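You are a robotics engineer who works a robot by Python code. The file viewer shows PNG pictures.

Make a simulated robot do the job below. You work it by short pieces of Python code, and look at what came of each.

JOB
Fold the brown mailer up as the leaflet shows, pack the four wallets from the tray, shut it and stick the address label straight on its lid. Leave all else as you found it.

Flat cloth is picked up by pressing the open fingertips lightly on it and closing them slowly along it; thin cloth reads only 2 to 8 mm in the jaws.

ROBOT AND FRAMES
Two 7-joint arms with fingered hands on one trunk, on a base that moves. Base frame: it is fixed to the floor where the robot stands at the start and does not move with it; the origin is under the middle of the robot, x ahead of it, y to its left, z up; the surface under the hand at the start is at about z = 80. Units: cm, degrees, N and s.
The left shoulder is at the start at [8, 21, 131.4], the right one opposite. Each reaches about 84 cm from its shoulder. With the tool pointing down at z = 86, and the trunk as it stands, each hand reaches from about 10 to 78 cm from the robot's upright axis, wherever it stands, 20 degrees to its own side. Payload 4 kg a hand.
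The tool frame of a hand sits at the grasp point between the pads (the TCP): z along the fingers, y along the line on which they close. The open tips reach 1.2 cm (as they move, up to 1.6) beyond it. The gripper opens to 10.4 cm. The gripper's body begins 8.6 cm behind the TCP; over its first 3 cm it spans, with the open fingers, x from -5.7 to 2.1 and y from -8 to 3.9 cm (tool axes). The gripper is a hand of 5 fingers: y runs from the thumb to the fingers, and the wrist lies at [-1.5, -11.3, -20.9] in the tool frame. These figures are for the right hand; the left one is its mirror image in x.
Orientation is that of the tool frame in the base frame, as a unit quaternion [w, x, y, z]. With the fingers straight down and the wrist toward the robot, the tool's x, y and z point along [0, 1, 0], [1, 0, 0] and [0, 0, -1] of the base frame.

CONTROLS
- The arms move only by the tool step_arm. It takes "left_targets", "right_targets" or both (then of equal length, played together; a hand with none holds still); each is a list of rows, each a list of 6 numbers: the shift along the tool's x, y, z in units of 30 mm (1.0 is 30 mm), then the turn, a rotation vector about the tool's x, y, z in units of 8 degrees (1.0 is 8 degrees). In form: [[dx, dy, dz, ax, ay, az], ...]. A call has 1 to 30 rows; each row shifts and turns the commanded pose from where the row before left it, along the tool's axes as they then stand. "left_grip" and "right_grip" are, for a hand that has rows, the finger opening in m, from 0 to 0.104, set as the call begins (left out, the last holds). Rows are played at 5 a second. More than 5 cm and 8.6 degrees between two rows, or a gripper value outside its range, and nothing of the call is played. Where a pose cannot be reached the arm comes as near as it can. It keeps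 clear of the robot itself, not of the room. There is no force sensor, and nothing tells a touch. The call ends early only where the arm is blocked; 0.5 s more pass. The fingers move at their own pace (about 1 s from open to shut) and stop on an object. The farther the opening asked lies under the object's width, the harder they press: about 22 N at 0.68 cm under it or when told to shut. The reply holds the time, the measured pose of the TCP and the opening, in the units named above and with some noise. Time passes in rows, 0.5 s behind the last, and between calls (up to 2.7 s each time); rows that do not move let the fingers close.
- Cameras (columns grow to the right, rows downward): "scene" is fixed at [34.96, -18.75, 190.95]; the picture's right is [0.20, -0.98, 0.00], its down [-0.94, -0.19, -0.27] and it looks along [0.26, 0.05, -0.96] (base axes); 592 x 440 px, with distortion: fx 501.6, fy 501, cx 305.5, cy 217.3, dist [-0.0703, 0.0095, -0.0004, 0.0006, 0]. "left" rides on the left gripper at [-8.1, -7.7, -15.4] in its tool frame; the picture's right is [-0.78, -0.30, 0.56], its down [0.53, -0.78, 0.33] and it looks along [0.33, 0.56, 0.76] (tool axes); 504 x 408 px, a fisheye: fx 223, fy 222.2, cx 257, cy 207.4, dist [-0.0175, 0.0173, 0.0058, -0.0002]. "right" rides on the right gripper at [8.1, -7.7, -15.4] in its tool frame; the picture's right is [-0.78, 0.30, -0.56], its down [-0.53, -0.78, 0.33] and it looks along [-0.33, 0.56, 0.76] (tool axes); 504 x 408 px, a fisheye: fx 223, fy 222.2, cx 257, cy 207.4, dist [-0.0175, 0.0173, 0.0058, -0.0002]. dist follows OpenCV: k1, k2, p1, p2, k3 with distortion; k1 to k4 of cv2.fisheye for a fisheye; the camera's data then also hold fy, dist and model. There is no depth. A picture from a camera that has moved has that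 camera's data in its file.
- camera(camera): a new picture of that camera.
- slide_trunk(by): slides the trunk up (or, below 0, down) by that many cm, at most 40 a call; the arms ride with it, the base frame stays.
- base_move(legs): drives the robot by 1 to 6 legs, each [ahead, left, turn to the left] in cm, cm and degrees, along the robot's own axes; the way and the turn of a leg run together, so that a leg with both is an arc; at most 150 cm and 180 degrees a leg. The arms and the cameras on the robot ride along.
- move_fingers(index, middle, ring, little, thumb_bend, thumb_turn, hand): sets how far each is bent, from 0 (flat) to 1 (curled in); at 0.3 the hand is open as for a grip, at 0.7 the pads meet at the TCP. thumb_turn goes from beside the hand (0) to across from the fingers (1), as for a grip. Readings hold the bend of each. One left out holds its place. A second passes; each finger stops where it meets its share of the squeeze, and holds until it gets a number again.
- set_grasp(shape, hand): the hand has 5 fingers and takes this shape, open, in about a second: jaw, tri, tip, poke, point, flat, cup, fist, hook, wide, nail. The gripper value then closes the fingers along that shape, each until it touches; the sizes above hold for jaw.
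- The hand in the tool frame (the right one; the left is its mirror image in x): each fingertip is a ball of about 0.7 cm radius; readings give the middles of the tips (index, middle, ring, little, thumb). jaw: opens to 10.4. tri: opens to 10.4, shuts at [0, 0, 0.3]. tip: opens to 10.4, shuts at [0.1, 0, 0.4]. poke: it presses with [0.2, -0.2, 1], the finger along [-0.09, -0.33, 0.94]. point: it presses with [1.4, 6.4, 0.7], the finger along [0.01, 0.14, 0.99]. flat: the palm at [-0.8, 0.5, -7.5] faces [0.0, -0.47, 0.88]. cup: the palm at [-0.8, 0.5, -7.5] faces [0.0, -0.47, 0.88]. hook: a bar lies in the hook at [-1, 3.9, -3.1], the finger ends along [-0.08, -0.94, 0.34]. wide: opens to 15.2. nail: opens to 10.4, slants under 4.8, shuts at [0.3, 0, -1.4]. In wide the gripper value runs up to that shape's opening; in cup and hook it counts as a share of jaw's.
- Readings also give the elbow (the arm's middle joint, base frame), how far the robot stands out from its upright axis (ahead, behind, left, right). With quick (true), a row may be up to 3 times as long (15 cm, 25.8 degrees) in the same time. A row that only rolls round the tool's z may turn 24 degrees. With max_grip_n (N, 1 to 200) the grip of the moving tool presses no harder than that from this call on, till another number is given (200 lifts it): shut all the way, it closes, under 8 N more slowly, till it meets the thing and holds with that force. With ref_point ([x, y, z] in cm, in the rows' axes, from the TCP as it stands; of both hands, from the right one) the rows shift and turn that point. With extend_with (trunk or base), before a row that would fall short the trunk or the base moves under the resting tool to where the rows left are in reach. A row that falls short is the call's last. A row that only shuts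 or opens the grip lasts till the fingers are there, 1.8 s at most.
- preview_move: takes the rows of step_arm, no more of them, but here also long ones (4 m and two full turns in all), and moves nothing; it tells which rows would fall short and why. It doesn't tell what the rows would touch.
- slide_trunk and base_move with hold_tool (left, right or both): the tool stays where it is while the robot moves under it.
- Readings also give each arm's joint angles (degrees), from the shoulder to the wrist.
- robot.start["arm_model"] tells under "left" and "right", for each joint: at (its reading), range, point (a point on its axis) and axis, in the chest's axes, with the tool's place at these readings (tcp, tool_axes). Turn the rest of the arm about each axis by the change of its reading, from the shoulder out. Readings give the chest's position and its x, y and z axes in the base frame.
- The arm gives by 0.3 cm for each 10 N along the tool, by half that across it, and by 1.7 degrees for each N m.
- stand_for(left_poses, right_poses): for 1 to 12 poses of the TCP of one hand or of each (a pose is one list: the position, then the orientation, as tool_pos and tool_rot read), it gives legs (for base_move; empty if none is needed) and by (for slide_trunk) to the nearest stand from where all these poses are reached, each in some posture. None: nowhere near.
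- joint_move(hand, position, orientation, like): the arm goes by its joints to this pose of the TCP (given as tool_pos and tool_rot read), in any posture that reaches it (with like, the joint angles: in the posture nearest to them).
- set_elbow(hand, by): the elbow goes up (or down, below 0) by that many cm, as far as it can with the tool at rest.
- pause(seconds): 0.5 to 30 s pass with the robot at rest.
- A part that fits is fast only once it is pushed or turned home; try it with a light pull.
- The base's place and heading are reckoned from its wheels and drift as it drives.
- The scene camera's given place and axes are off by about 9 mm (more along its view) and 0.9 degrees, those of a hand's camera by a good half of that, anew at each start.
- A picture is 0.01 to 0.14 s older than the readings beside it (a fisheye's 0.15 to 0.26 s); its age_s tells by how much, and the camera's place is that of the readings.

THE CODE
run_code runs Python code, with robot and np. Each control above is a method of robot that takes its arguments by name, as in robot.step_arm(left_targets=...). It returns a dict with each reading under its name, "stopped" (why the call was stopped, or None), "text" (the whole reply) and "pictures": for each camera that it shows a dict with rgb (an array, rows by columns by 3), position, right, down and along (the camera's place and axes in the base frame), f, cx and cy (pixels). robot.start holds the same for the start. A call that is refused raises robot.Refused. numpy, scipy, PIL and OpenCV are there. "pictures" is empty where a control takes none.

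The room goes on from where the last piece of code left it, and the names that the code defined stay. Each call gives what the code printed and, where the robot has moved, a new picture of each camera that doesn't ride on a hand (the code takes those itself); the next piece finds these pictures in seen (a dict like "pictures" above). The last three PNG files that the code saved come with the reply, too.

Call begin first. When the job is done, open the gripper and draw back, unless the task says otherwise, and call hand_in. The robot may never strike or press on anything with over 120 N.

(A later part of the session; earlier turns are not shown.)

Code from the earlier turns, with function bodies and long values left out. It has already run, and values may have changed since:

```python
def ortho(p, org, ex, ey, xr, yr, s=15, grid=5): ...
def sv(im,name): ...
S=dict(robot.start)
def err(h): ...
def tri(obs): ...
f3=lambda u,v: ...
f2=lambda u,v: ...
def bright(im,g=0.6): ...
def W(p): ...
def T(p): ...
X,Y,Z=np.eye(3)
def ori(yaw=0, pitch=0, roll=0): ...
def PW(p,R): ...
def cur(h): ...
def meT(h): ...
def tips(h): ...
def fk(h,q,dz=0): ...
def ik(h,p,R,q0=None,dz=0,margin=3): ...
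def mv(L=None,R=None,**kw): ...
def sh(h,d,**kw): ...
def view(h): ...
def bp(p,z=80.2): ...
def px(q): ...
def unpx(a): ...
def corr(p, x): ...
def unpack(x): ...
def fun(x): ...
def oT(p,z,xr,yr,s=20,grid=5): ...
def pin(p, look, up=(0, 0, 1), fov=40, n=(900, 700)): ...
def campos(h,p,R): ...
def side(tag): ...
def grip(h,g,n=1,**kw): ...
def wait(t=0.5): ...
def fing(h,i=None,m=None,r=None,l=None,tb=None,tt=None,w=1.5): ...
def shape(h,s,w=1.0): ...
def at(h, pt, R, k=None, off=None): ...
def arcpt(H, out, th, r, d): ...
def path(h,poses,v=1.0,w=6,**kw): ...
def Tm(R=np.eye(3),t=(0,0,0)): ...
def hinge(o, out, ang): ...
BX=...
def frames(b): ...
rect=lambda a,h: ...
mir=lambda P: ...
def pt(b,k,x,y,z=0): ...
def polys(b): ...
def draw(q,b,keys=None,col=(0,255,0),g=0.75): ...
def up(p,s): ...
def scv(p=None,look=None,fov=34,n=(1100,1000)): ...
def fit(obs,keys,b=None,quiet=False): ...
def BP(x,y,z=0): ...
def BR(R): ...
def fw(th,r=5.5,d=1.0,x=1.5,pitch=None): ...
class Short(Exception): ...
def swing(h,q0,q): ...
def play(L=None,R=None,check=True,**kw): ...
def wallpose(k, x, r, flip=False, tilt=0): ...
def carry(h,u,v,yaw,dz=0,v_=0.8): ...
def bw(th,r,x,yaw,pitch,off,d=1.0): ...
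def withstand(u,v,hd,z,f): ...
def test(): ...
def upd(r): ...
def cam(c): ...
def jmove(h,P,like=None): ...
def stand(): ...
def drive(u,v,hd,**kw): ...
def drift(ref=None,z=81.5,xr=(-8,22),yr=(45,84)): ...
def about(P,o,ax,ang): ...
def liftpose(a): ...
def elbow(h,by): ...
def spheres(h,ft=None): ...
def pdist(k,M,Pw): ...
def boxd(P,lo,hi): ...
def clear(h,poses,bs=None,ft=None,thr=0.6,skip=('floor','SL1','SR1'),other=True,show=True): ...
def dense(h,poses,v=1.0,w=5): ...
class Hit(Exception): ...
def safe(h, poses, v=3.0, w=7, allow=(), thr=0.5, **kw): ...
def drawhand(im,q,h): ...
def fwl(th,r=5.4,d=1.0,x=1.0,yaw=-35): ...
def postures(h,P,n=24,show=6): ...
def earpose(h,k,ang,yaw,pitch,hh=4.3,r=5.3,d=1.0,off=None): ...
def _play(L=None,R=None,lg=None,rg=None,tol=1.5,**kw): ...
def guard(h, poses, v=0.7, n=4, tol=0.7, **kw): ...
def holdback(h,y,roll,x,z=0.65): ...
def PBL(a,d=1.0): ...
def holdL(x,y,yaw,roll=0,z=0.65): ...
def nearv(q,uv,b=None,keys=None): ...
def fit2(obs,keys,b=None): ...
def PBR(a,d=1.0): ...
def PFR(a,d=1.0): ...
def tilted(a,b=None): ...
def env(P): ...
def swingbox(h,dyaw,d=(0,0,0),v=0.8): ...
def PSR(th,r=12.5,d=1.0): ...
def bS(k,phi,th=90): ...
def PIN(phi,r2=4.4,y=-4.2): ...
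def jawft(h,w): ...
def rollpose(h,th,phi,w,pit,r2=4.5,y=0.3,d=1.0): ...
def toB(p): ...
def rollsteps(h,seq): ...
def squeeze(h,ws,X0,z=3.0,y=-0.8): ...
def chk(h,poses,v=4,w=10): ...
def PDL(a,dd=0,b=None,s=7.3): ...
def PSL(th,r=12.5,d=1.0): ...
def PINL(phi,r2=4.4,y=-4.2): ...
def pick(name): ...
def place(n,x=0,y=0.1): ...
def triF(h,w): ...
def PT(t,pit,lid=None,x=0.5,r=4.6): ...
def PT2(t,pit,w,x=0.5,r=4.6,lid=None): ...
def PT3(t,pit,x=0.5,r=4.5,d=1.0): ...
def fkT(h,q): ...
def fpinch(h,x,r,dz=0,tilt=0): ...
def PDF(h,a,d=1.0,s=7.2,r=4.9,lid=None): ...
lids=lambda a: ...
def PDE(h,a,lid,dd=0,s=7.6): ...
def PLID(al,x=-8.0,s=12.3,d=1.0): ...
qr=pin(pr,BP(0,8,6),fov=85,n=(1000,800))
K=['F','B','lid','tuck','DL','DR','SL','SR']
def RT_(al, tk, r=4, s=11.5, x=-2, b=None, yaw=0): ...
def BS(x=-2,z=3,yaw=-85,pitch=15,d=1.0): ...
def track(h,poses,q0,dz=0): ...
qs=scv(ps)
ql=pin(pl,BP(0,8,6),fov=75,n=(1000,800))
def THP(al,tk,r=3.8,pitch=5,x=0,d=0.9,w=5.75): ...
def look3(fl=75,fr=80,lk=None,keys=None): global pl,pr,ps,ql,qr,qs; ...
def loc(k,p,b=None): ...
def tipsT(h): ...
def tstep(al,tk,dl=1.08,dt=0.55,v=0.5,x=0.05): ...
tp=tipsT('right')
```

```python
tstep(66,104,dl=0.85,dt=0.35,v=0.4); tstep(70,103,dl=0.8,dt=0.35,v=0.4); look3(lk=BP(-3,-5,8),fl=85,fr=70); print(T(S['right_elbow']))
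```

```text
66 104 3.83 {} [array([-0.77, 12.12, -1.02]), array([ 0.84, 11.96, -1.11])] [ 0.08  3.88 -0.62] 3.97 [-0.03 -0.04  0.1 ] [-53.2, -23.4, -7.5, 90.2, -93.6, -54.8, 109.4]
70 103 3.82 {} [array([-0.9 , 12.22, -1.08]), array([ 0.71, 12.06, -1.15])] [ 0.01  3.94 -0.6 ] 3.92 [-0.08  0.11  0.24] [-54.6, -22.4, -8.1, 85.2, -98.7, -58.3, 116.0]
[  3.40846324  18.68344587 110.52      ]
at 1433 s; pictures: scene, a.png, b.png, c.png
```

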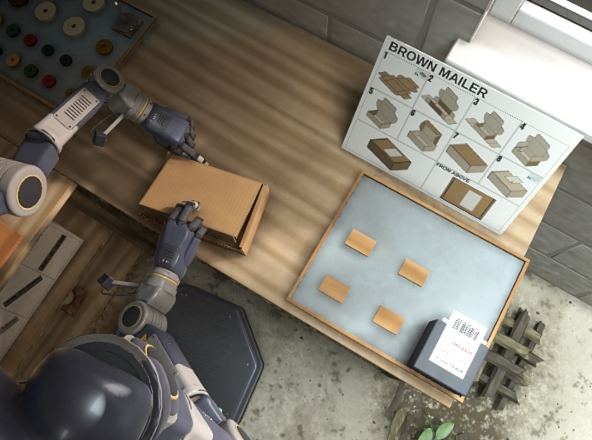

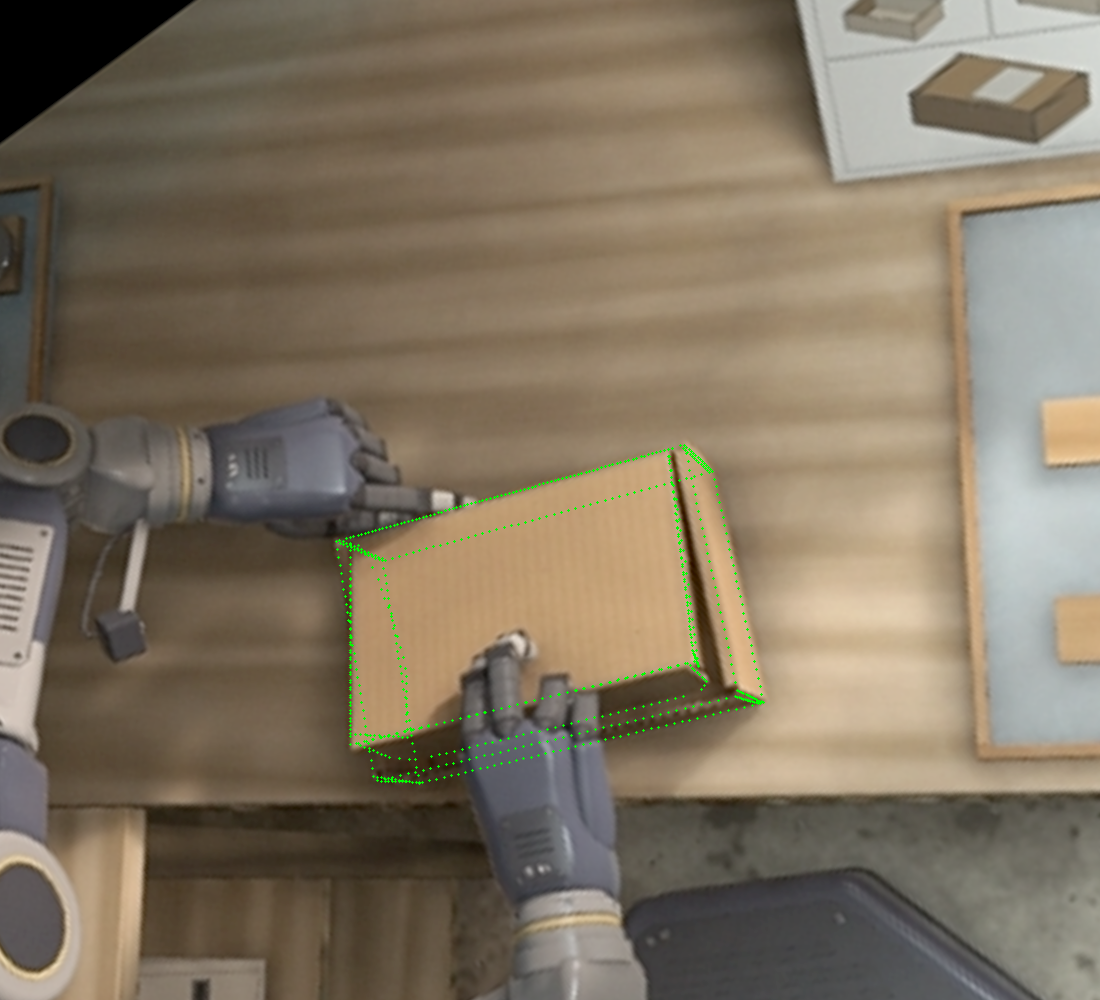

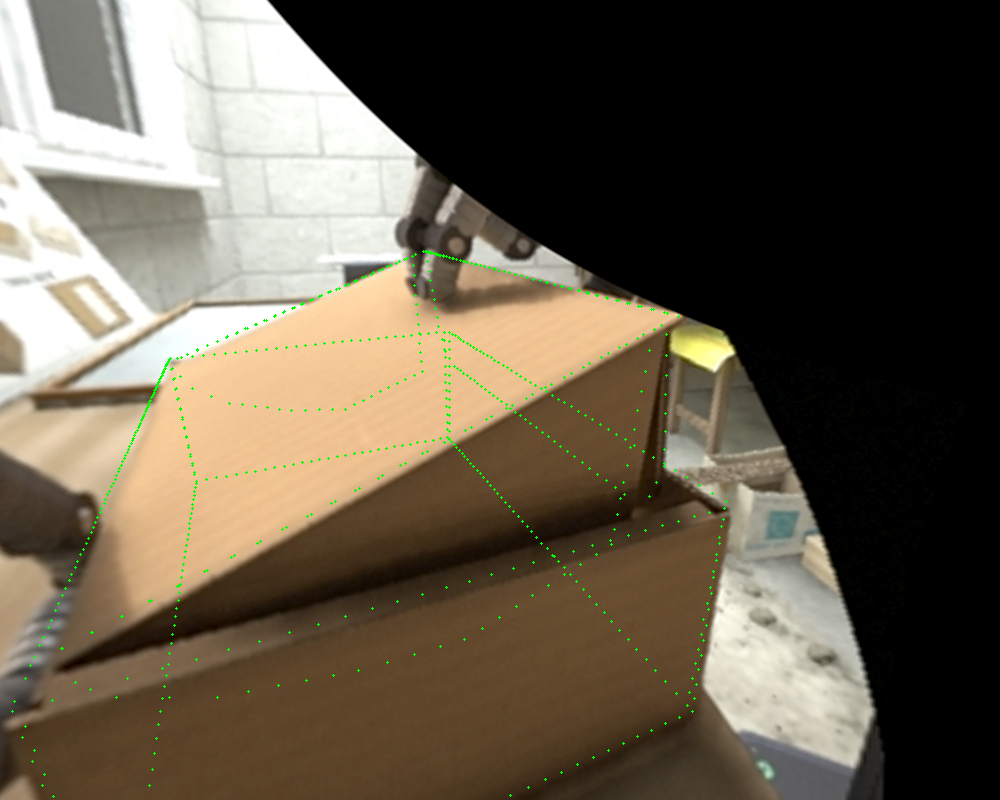

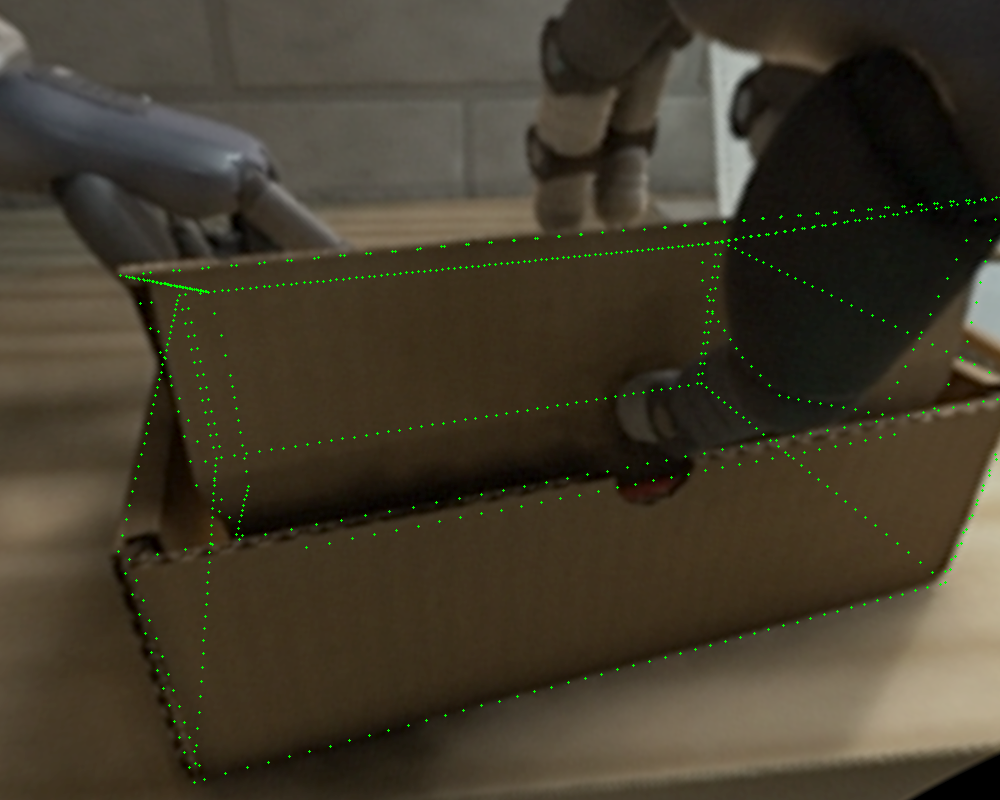

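```python
fo=np.mean(np.array(S['right_fingertips'])[:2],0); print(fo,S['right_bend'])
def FP(al,pitch,s=12.1,x=0,d=0.85): return at('right',pt(dict(BX,lid=al),'lid',x,s,-d),BR(ori(0,pitch)),off=fo)
p0=np.degrees(np.arcsin((BR(np.eye(3)).T@cur('right')[1])[1,2])); print(p0)
way=[FP(70.5,p0-4),FP(71.5,p0-10),FP(73,p0-17),FP(75,p0-24),FP(76,12)]
guard('right',way,v=0.5,n=6); BX.update(lid=76,tuck=95); wait(0.5); look3(lk=BP(-3,-5,8),fl=85,fr=70); print(S['right_joint angles'],S['right_fingertips'],err('right'))
```

```text
[0.045 2.78  0.41 ] [0.54, 0.54, 0.95, 0.96, 0.56, 1.0]
43.40695879322434
[-46.0, -19.8, -4.4, 105.2, -43.2, -55.0, 61.4] [[0.85, 2.71, 0.36], [-0.86, 2.57, 0.4], [-2.5, -0.65, -5.42], [-3.67, -0.8, -6.22], [-0.03, -2.78, 0.26]] (array([0.1 , 0.06, 0.06]), array([ 0. ,  0. , -0.1]))
at 1436 s; pictures: scene, a.png, b.png, c.png
```

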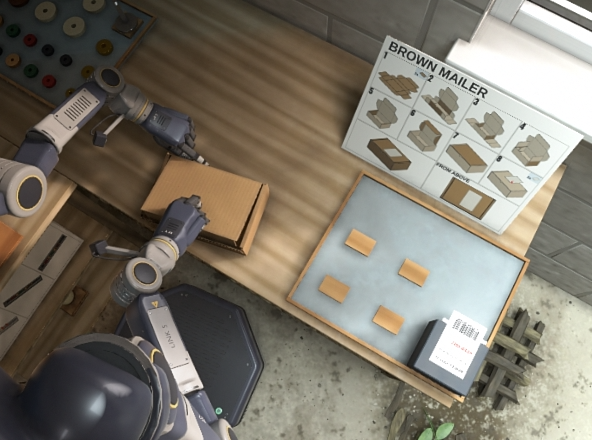

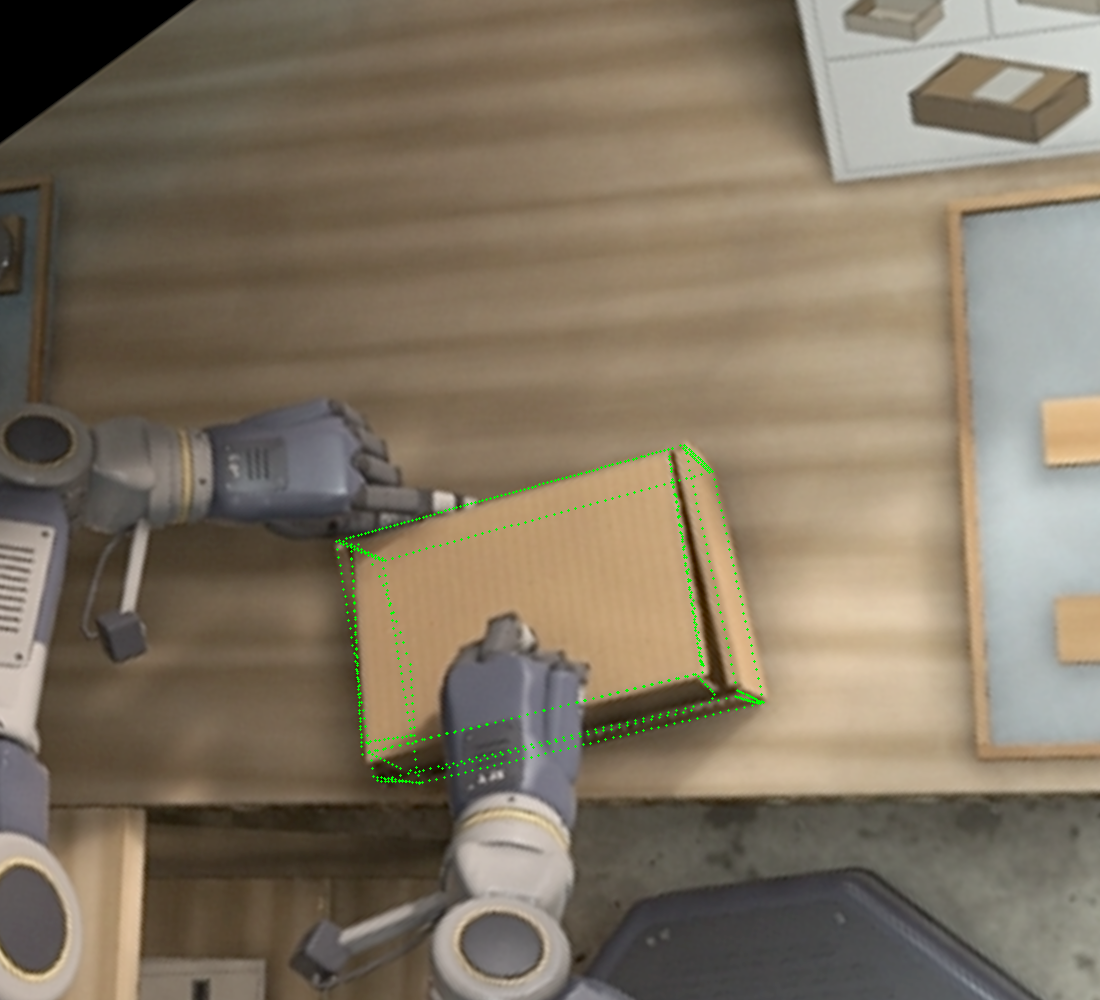

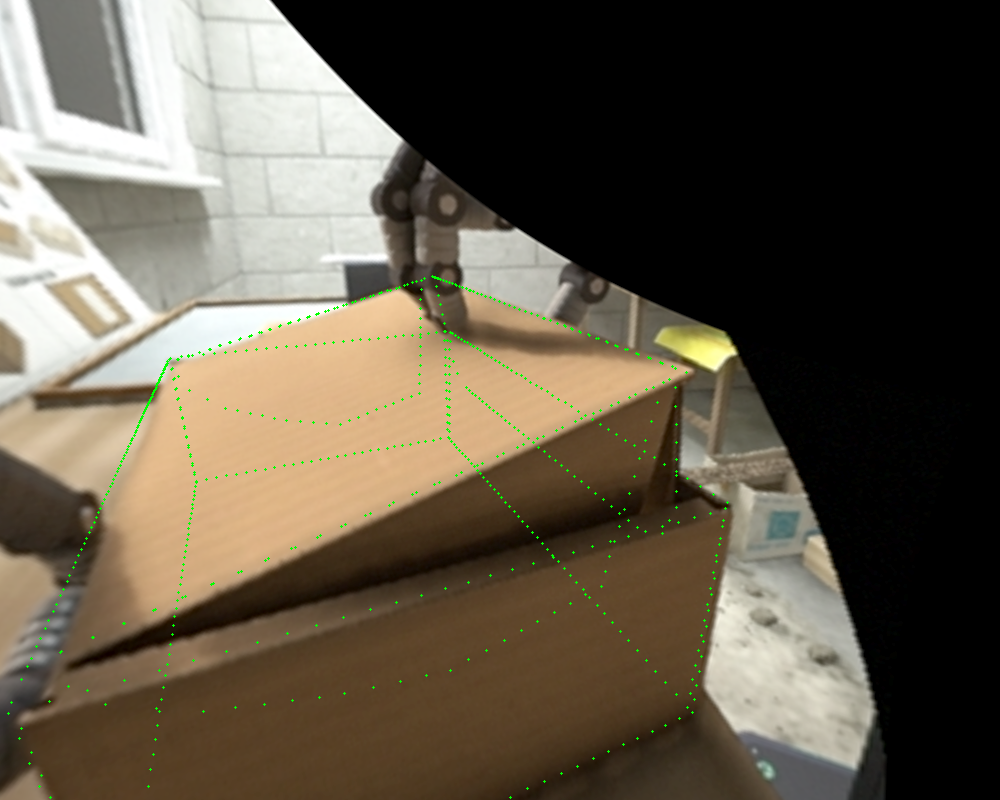

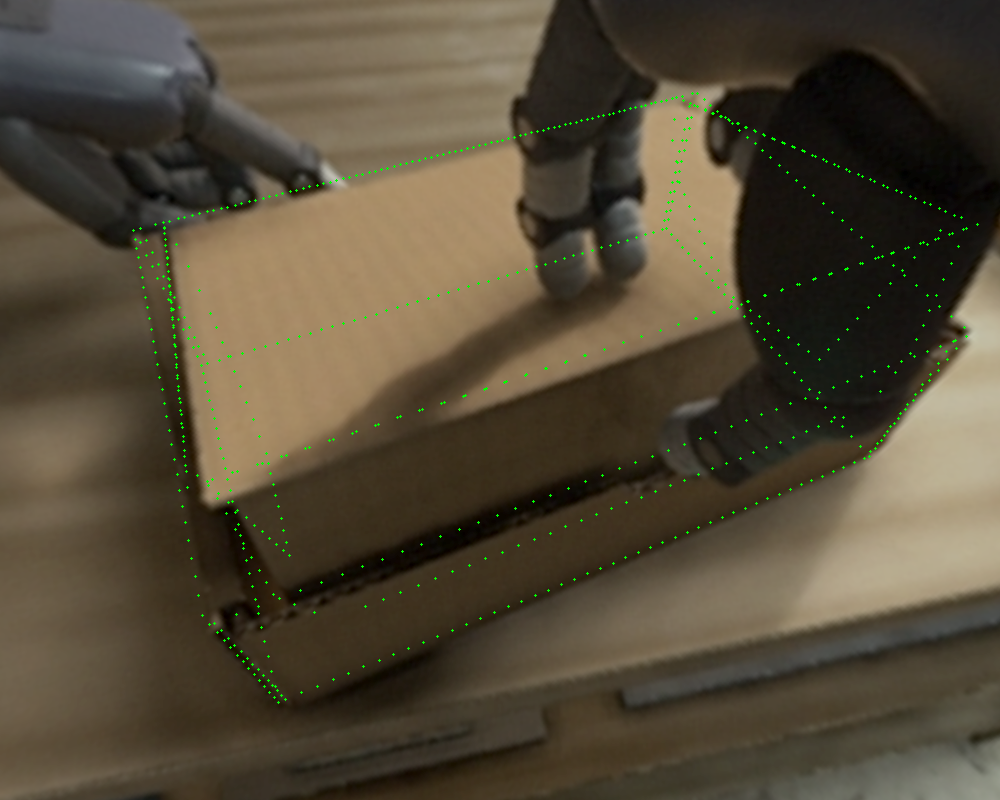

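```python
fo=np.mean(np.array(S['right_fingertips'])[:2],0)
guard('right',[FP(80,10),FP(85,8),FP(88,7),FP(90.5,6)],v=0.35,n=4,tol=0.5); BX.update(lid=90,tuck=88); wait(1.5); look3(lk=BP(-3,-3,7),fl=85,fr=75); print(S['right_joint angles'],S['right_fingertips'],err('right'),[toB(t).round(2) for t in tipsT('right')])
```

```text
[-45.1, -17.5, -3.0, 101.5, -36.1, -55.7, 56.8] [[0.85, 2.71, 0.36], [-0.81, 2.65, 0.42], [-2.5, -0.65, -5.42], [-3.67, -0.8, -6.22], [-0.03, -2.78, 0.26]] (array([-0.  ,  0.11,  0.14]), array([-0.2,  0.1, -0. ])) [array([-0.96, -4.32,  8.37]), array([ 0.7 , -4.37,  8.31]), array([ 2.37, -8.26, 13.78]), array([ 3.53, -8.49, 14.57]), array([-0.09, -9.79,  7.9 ])]
at 1441 s; pictures: scene, a.png, b.png, c.png
```

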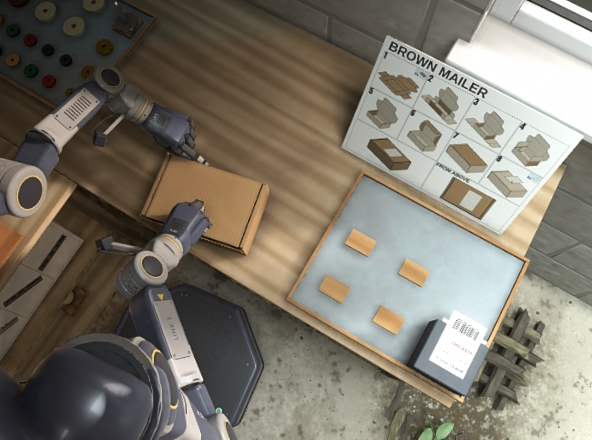

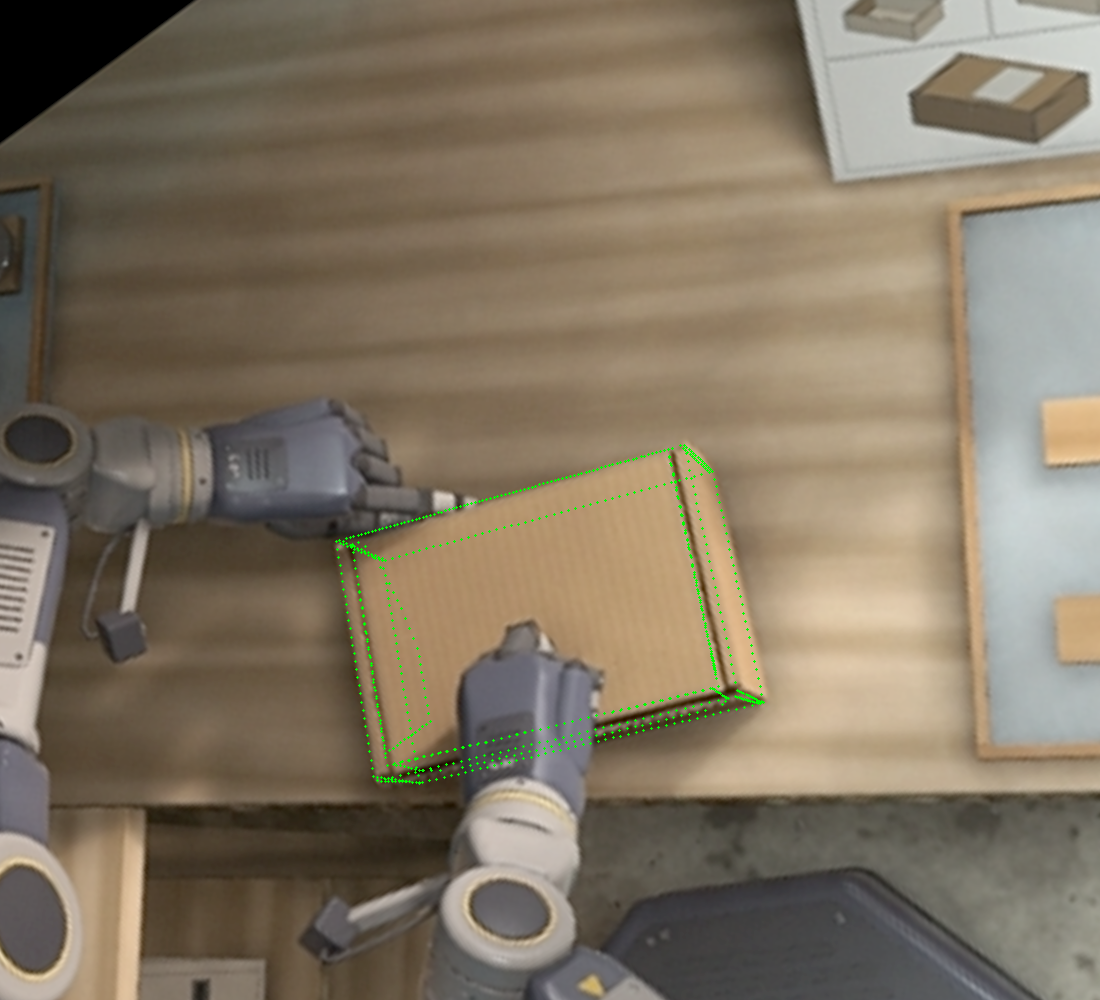

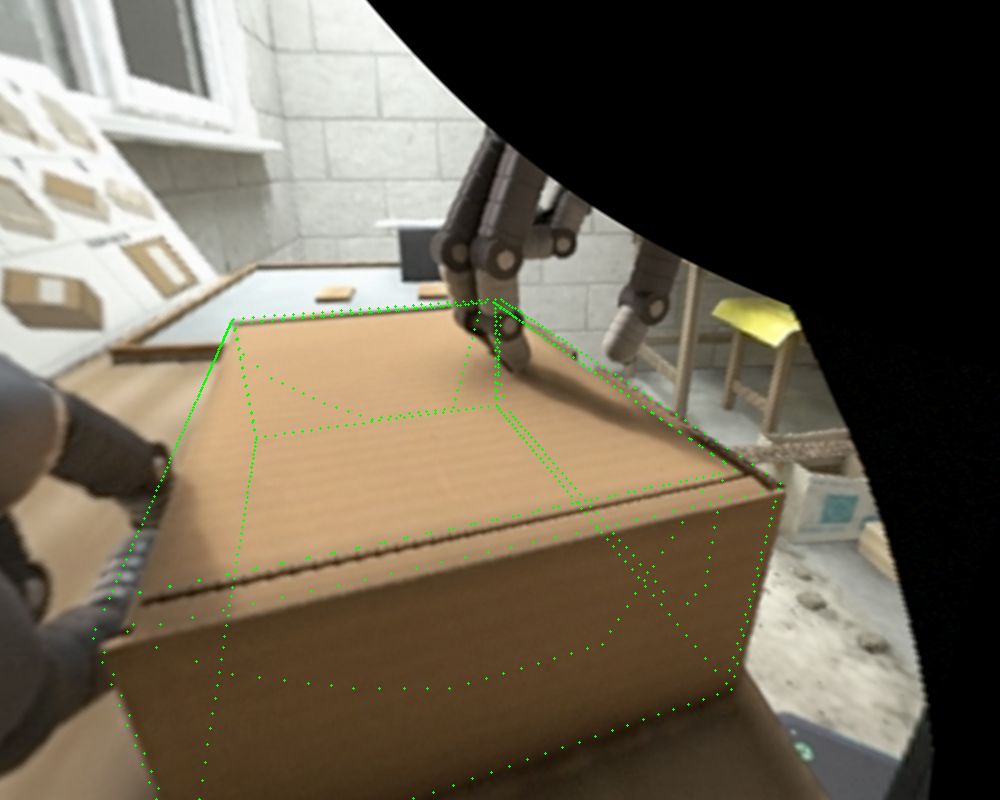

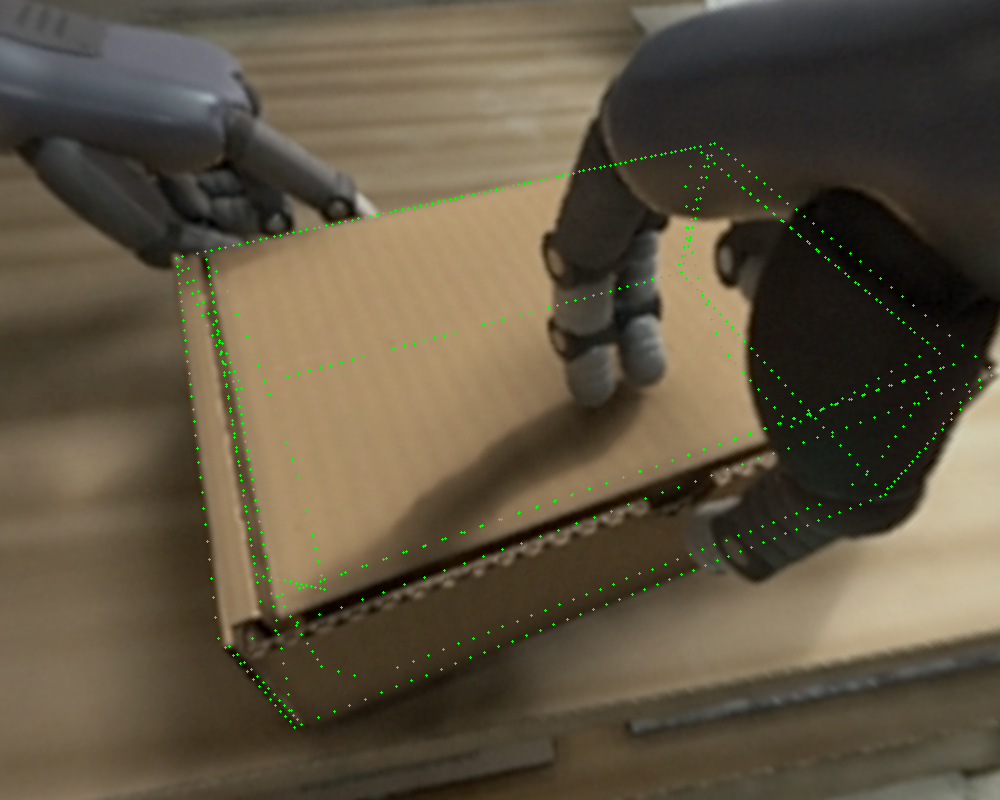

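```python
yb=BR(np.eye(3))@Y
guard('right',[FP(91.5,6)],v=0.2,tol=0.45); print(err('right'),S['right_fingertips']); wait(6)
path('left',[(cur('left')[0]+yb*1.0+[0,0,0.5],cur('left')[1])],v=0.5)
path('right',[FP(90,6,d=1.4),FP(90,6,d=4)],v=0.4); wait(3); look3(lk=BP(-3,-3,7),fl=85,fr=75)
```

```text
(array([-0.01, -0.07,  0.06]), array([-0.1, -0. , -0. ])) [[0.85, 2.71, 0.36], [-0.81, 2.65, 0.42], [-2.5, -0.65, -5.42], [-3.67, -0.8, -6.22], [-0.03, -2.78, 0.26]]
at 1455 s; pictures: scene, a.png, b.png, c.png
```

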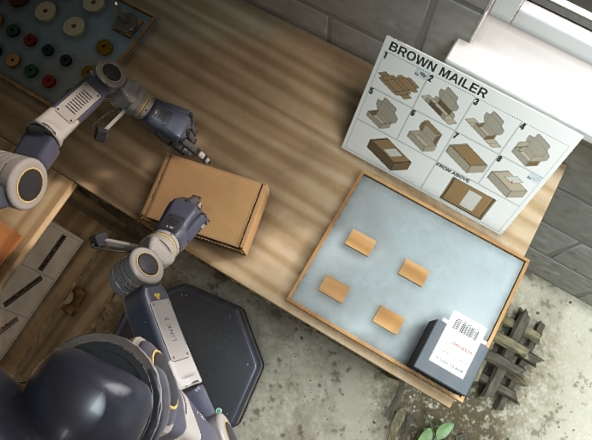

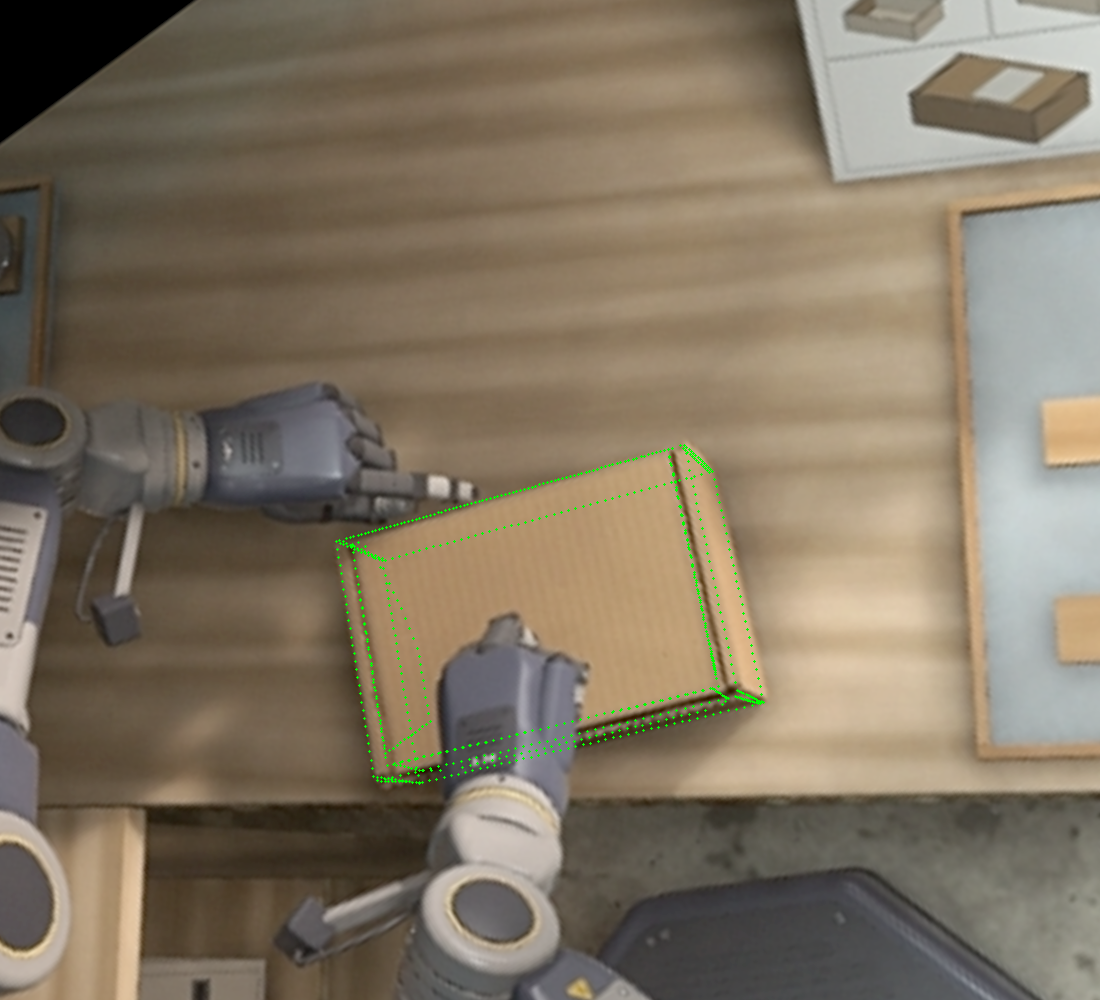

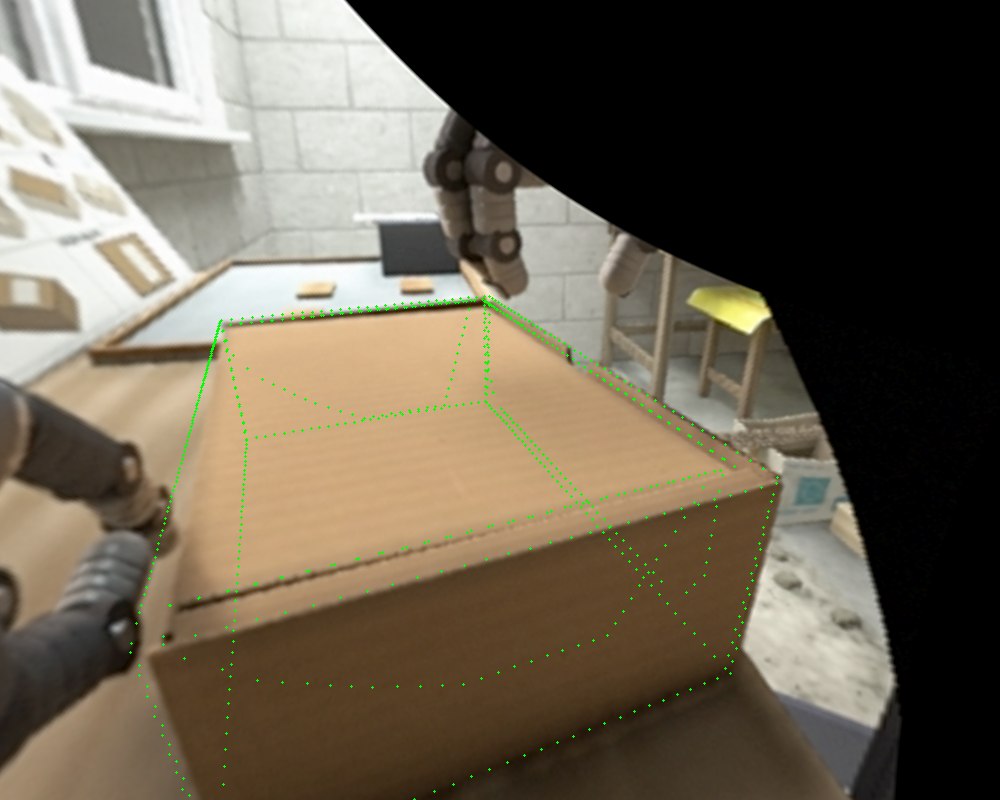

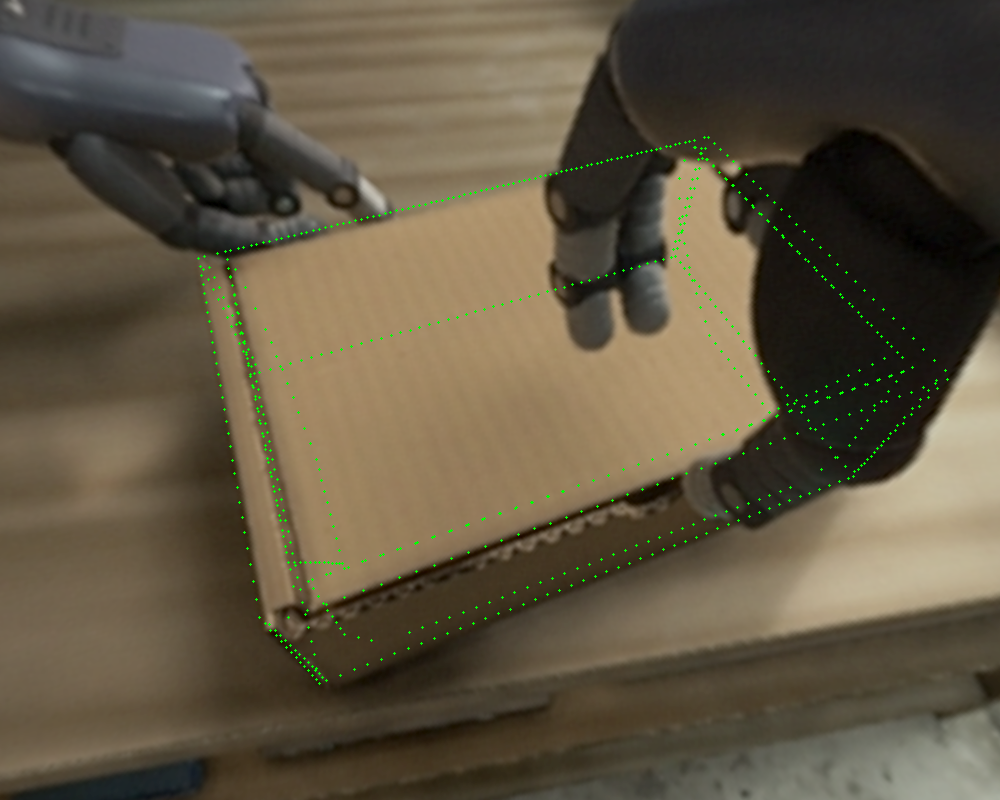

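```python
BX.update(lid=91.5)
pL,RL=cur('left'); xb=BR(np.eye(3))@X
path('left',[(pL+yb*0.7-xb*3+[0,0,3],RL),(pL-xb*7+[0,0,12],RL)],v=1.5)
safe('left',(np.array([-50,56,103.]),ori(-45,20)))
safe('right',[(cur('right')[0]+[0,1,6],cur('right')[1]),(np.array([-10,58,104.]),ori(5,15)),(np.array([10,62,104.]),ori(-10,20))])
print(S['left_joint angles'],S['right_joint angles'])
ps=cam('scene'); pr=cam('right')
sv(bright(pin(ps,[31,56,87],up=(0,1,0),fov=14,n=(900,900))['rgb'],1.2),'a.png'); sv(pin(pr,[12,88,88],fov=70,n=(1200,900))['rgb'],'b.png'); sv(pr['rgb'],'c.png')
```

```text
[2.8, 5.3, 19.9, 104.0, 52.0, -88.6, -66.2] [-50.2, -8.5, 92.2, 110.3, 30.9, -57.6, -24.7]
at 1464 s; pictures: scene, a.png, b.png, c.png
```

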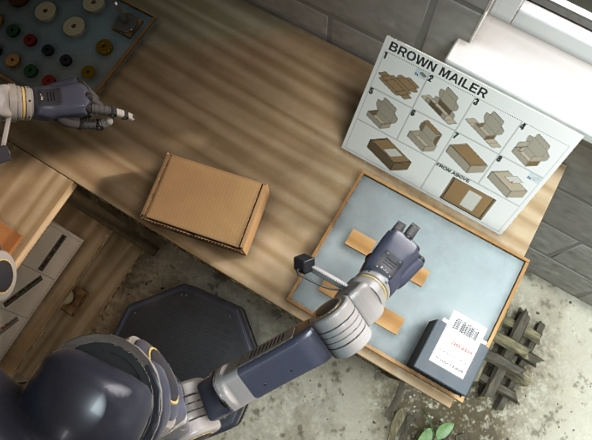

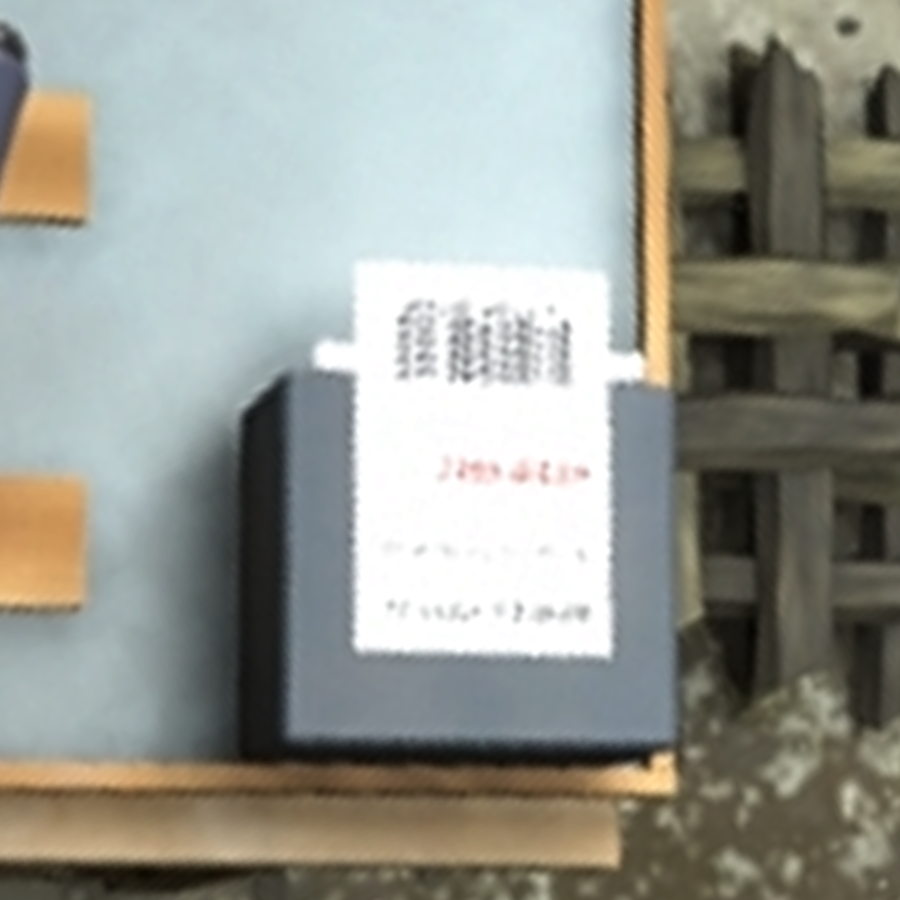

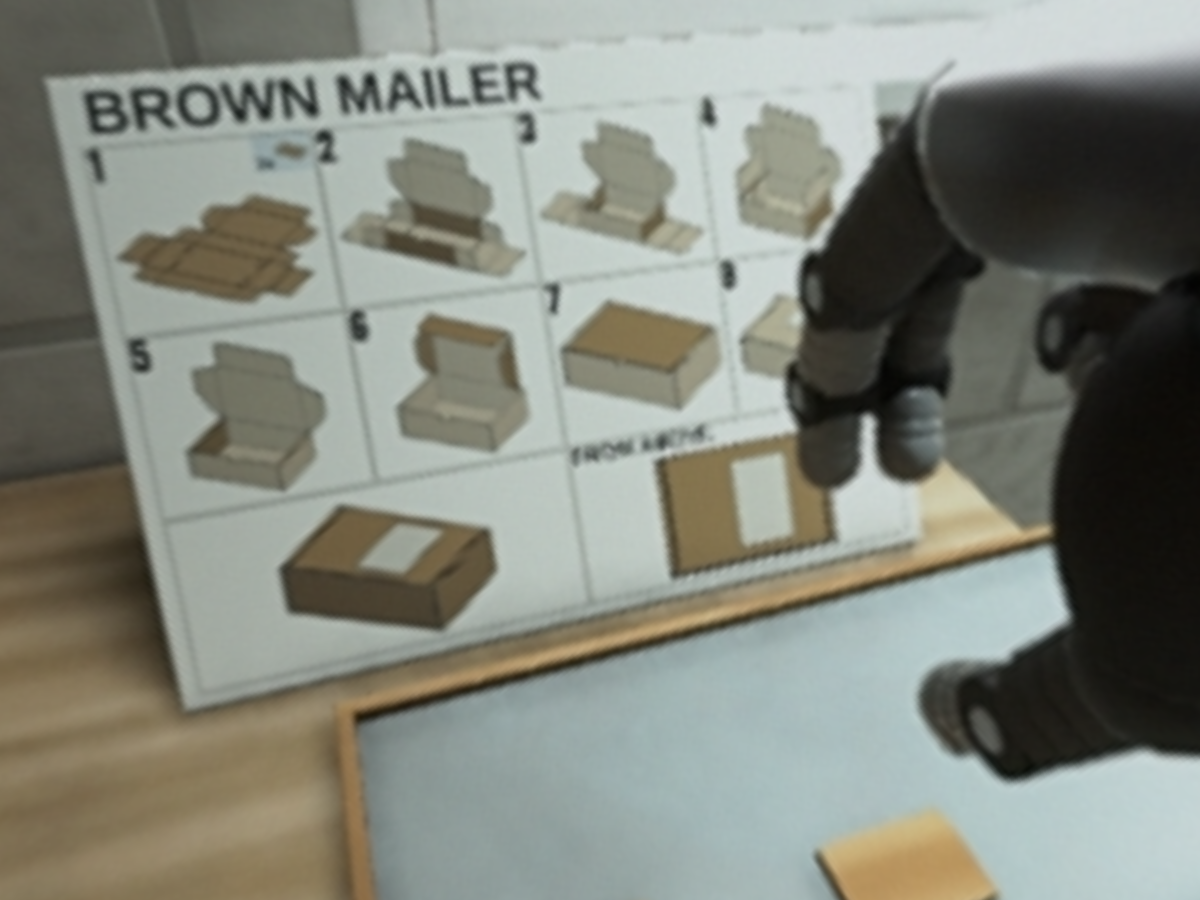

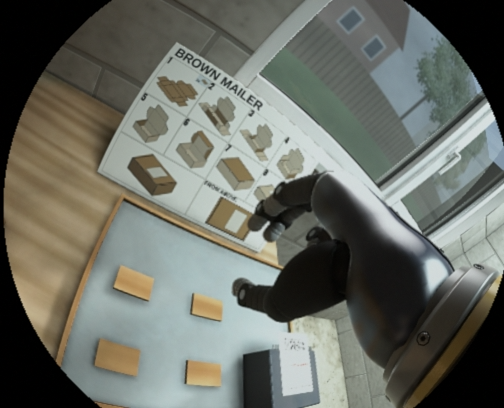

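```python
R=ori(-25,20); P=(np.array([20,64,103.])-R@[8.1,-7.7,-15.4],R); print(P[0]); chk('right',[P])
shape('right','jaw',0); grip('right',0.104)
safe('right',P,thr=2); wait(0.5); pr=cam('right'); print(S['right_joint angles'])
up=np.array([0,.465,.885]); 
im=ortho(pr,W(np.array([-10.7,84,80])),W(X),W(up),(15,44),(0,20),s=40,grid=5); sv(bright(im,0.9),'a.png')
ps=cam('scene'); im=ortho(ps,W(np.array([-10.7,84,80])),W(X),W(up),(15,44),(0,20),s=40,grid=5); sv(im,'b.png'); sv(pr['rgb'],'c.png')
```

```text
[32.62498075 71.90812577 91.16228874]
right min [-104.  -46.  101.   38.   33.  -50.  -32.    0.] max [-63.6 -17.2 116.5 102.1  71.6 -14.7 -12.4   0. ]
[-102.3, -46.5, 114.0, 40.1, 68.2, -14.9, -26.7]
at 1470 s; pictures: scene, a.png, b.png, c.png
```

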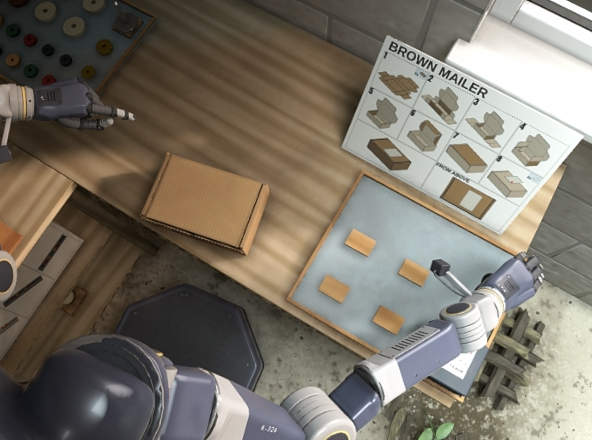

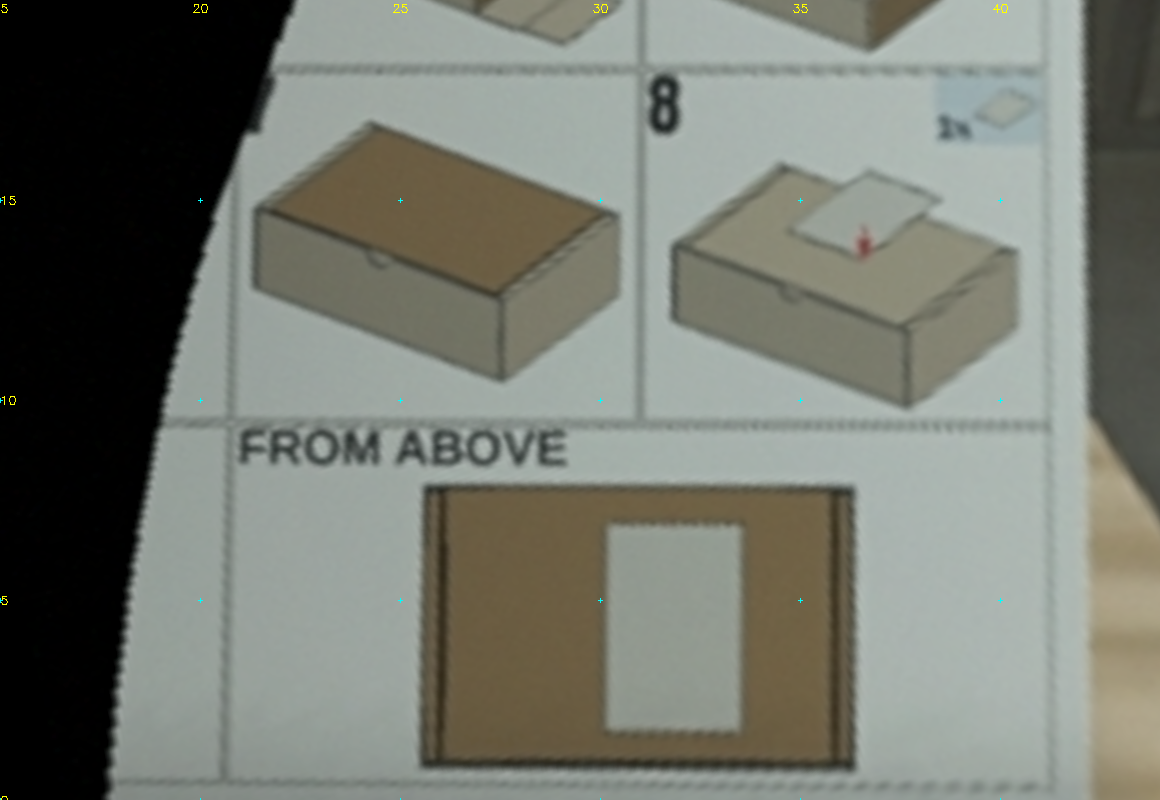

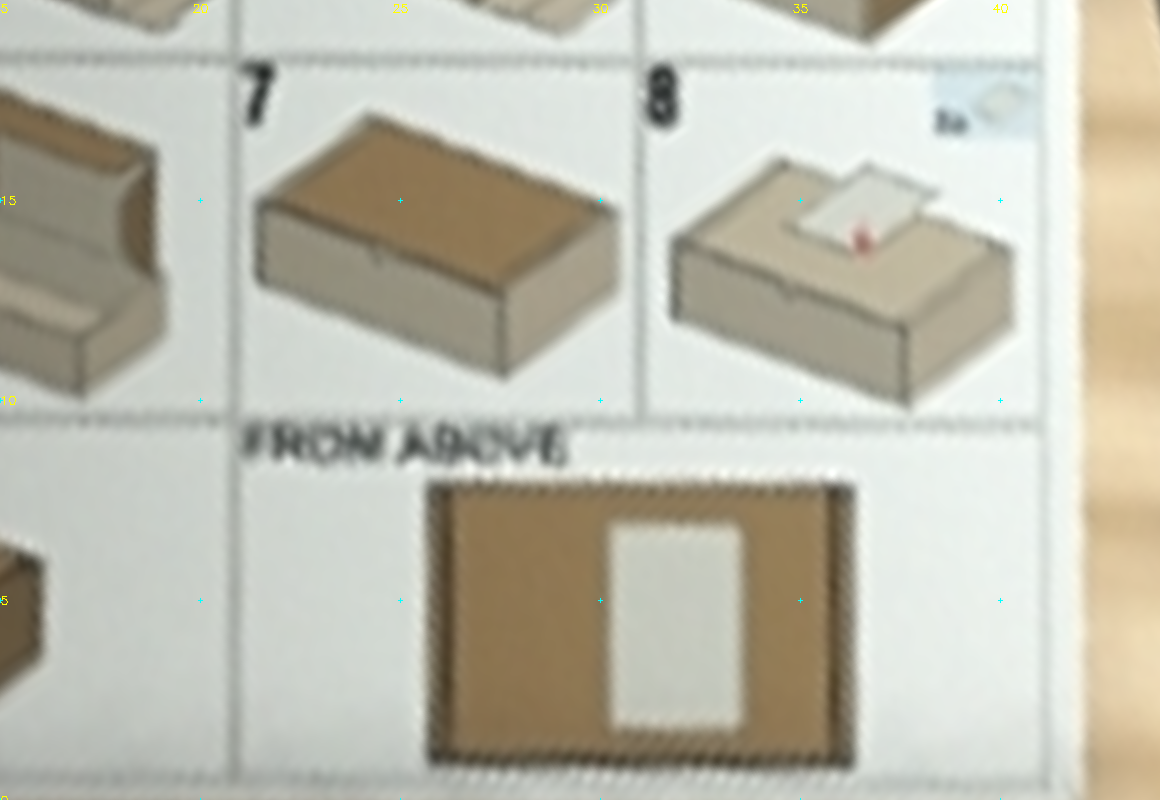

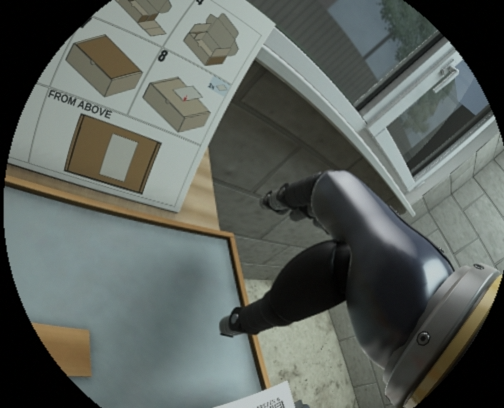

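```python
safe('right',(np.array([18,60,103.]),ori(-35,20))); print(S['right_joint angles'],T(S['right_elbow']))
elbow('right',-8)
grip('right',0.0)
R=ori(-95,38); P=(np.array([23,54,93.]),R); print(P[0]+R@[8.1,-7.7,-15.4]); chk('right',[P]); clear('right',dense('right',[P]),thr=3)
```

```text
[-65.5, -2.7, 111.8, 107.9, 6.1, -52.1, -4.2] [ -8.12971938  22.53483991 107.39      ]
right [ -8.2  22.5 107.1] [-65.6, -2.9, 111.7, 107.8, 6.2, -52.2, -4.0] (array([-0.04,  0.25, -0.17]), array([0.1, 0.2, 0.1]))
[  8.21626014  63.42435033 100.39477225]
right min [-64.   6. 112.  70. -53. -44. -20.   0.] max [ -9.   64.6 139.3 105.9  -7.6  41.1  14.    0. ]
clear right ok
at 1481 s; pictures: scene
```

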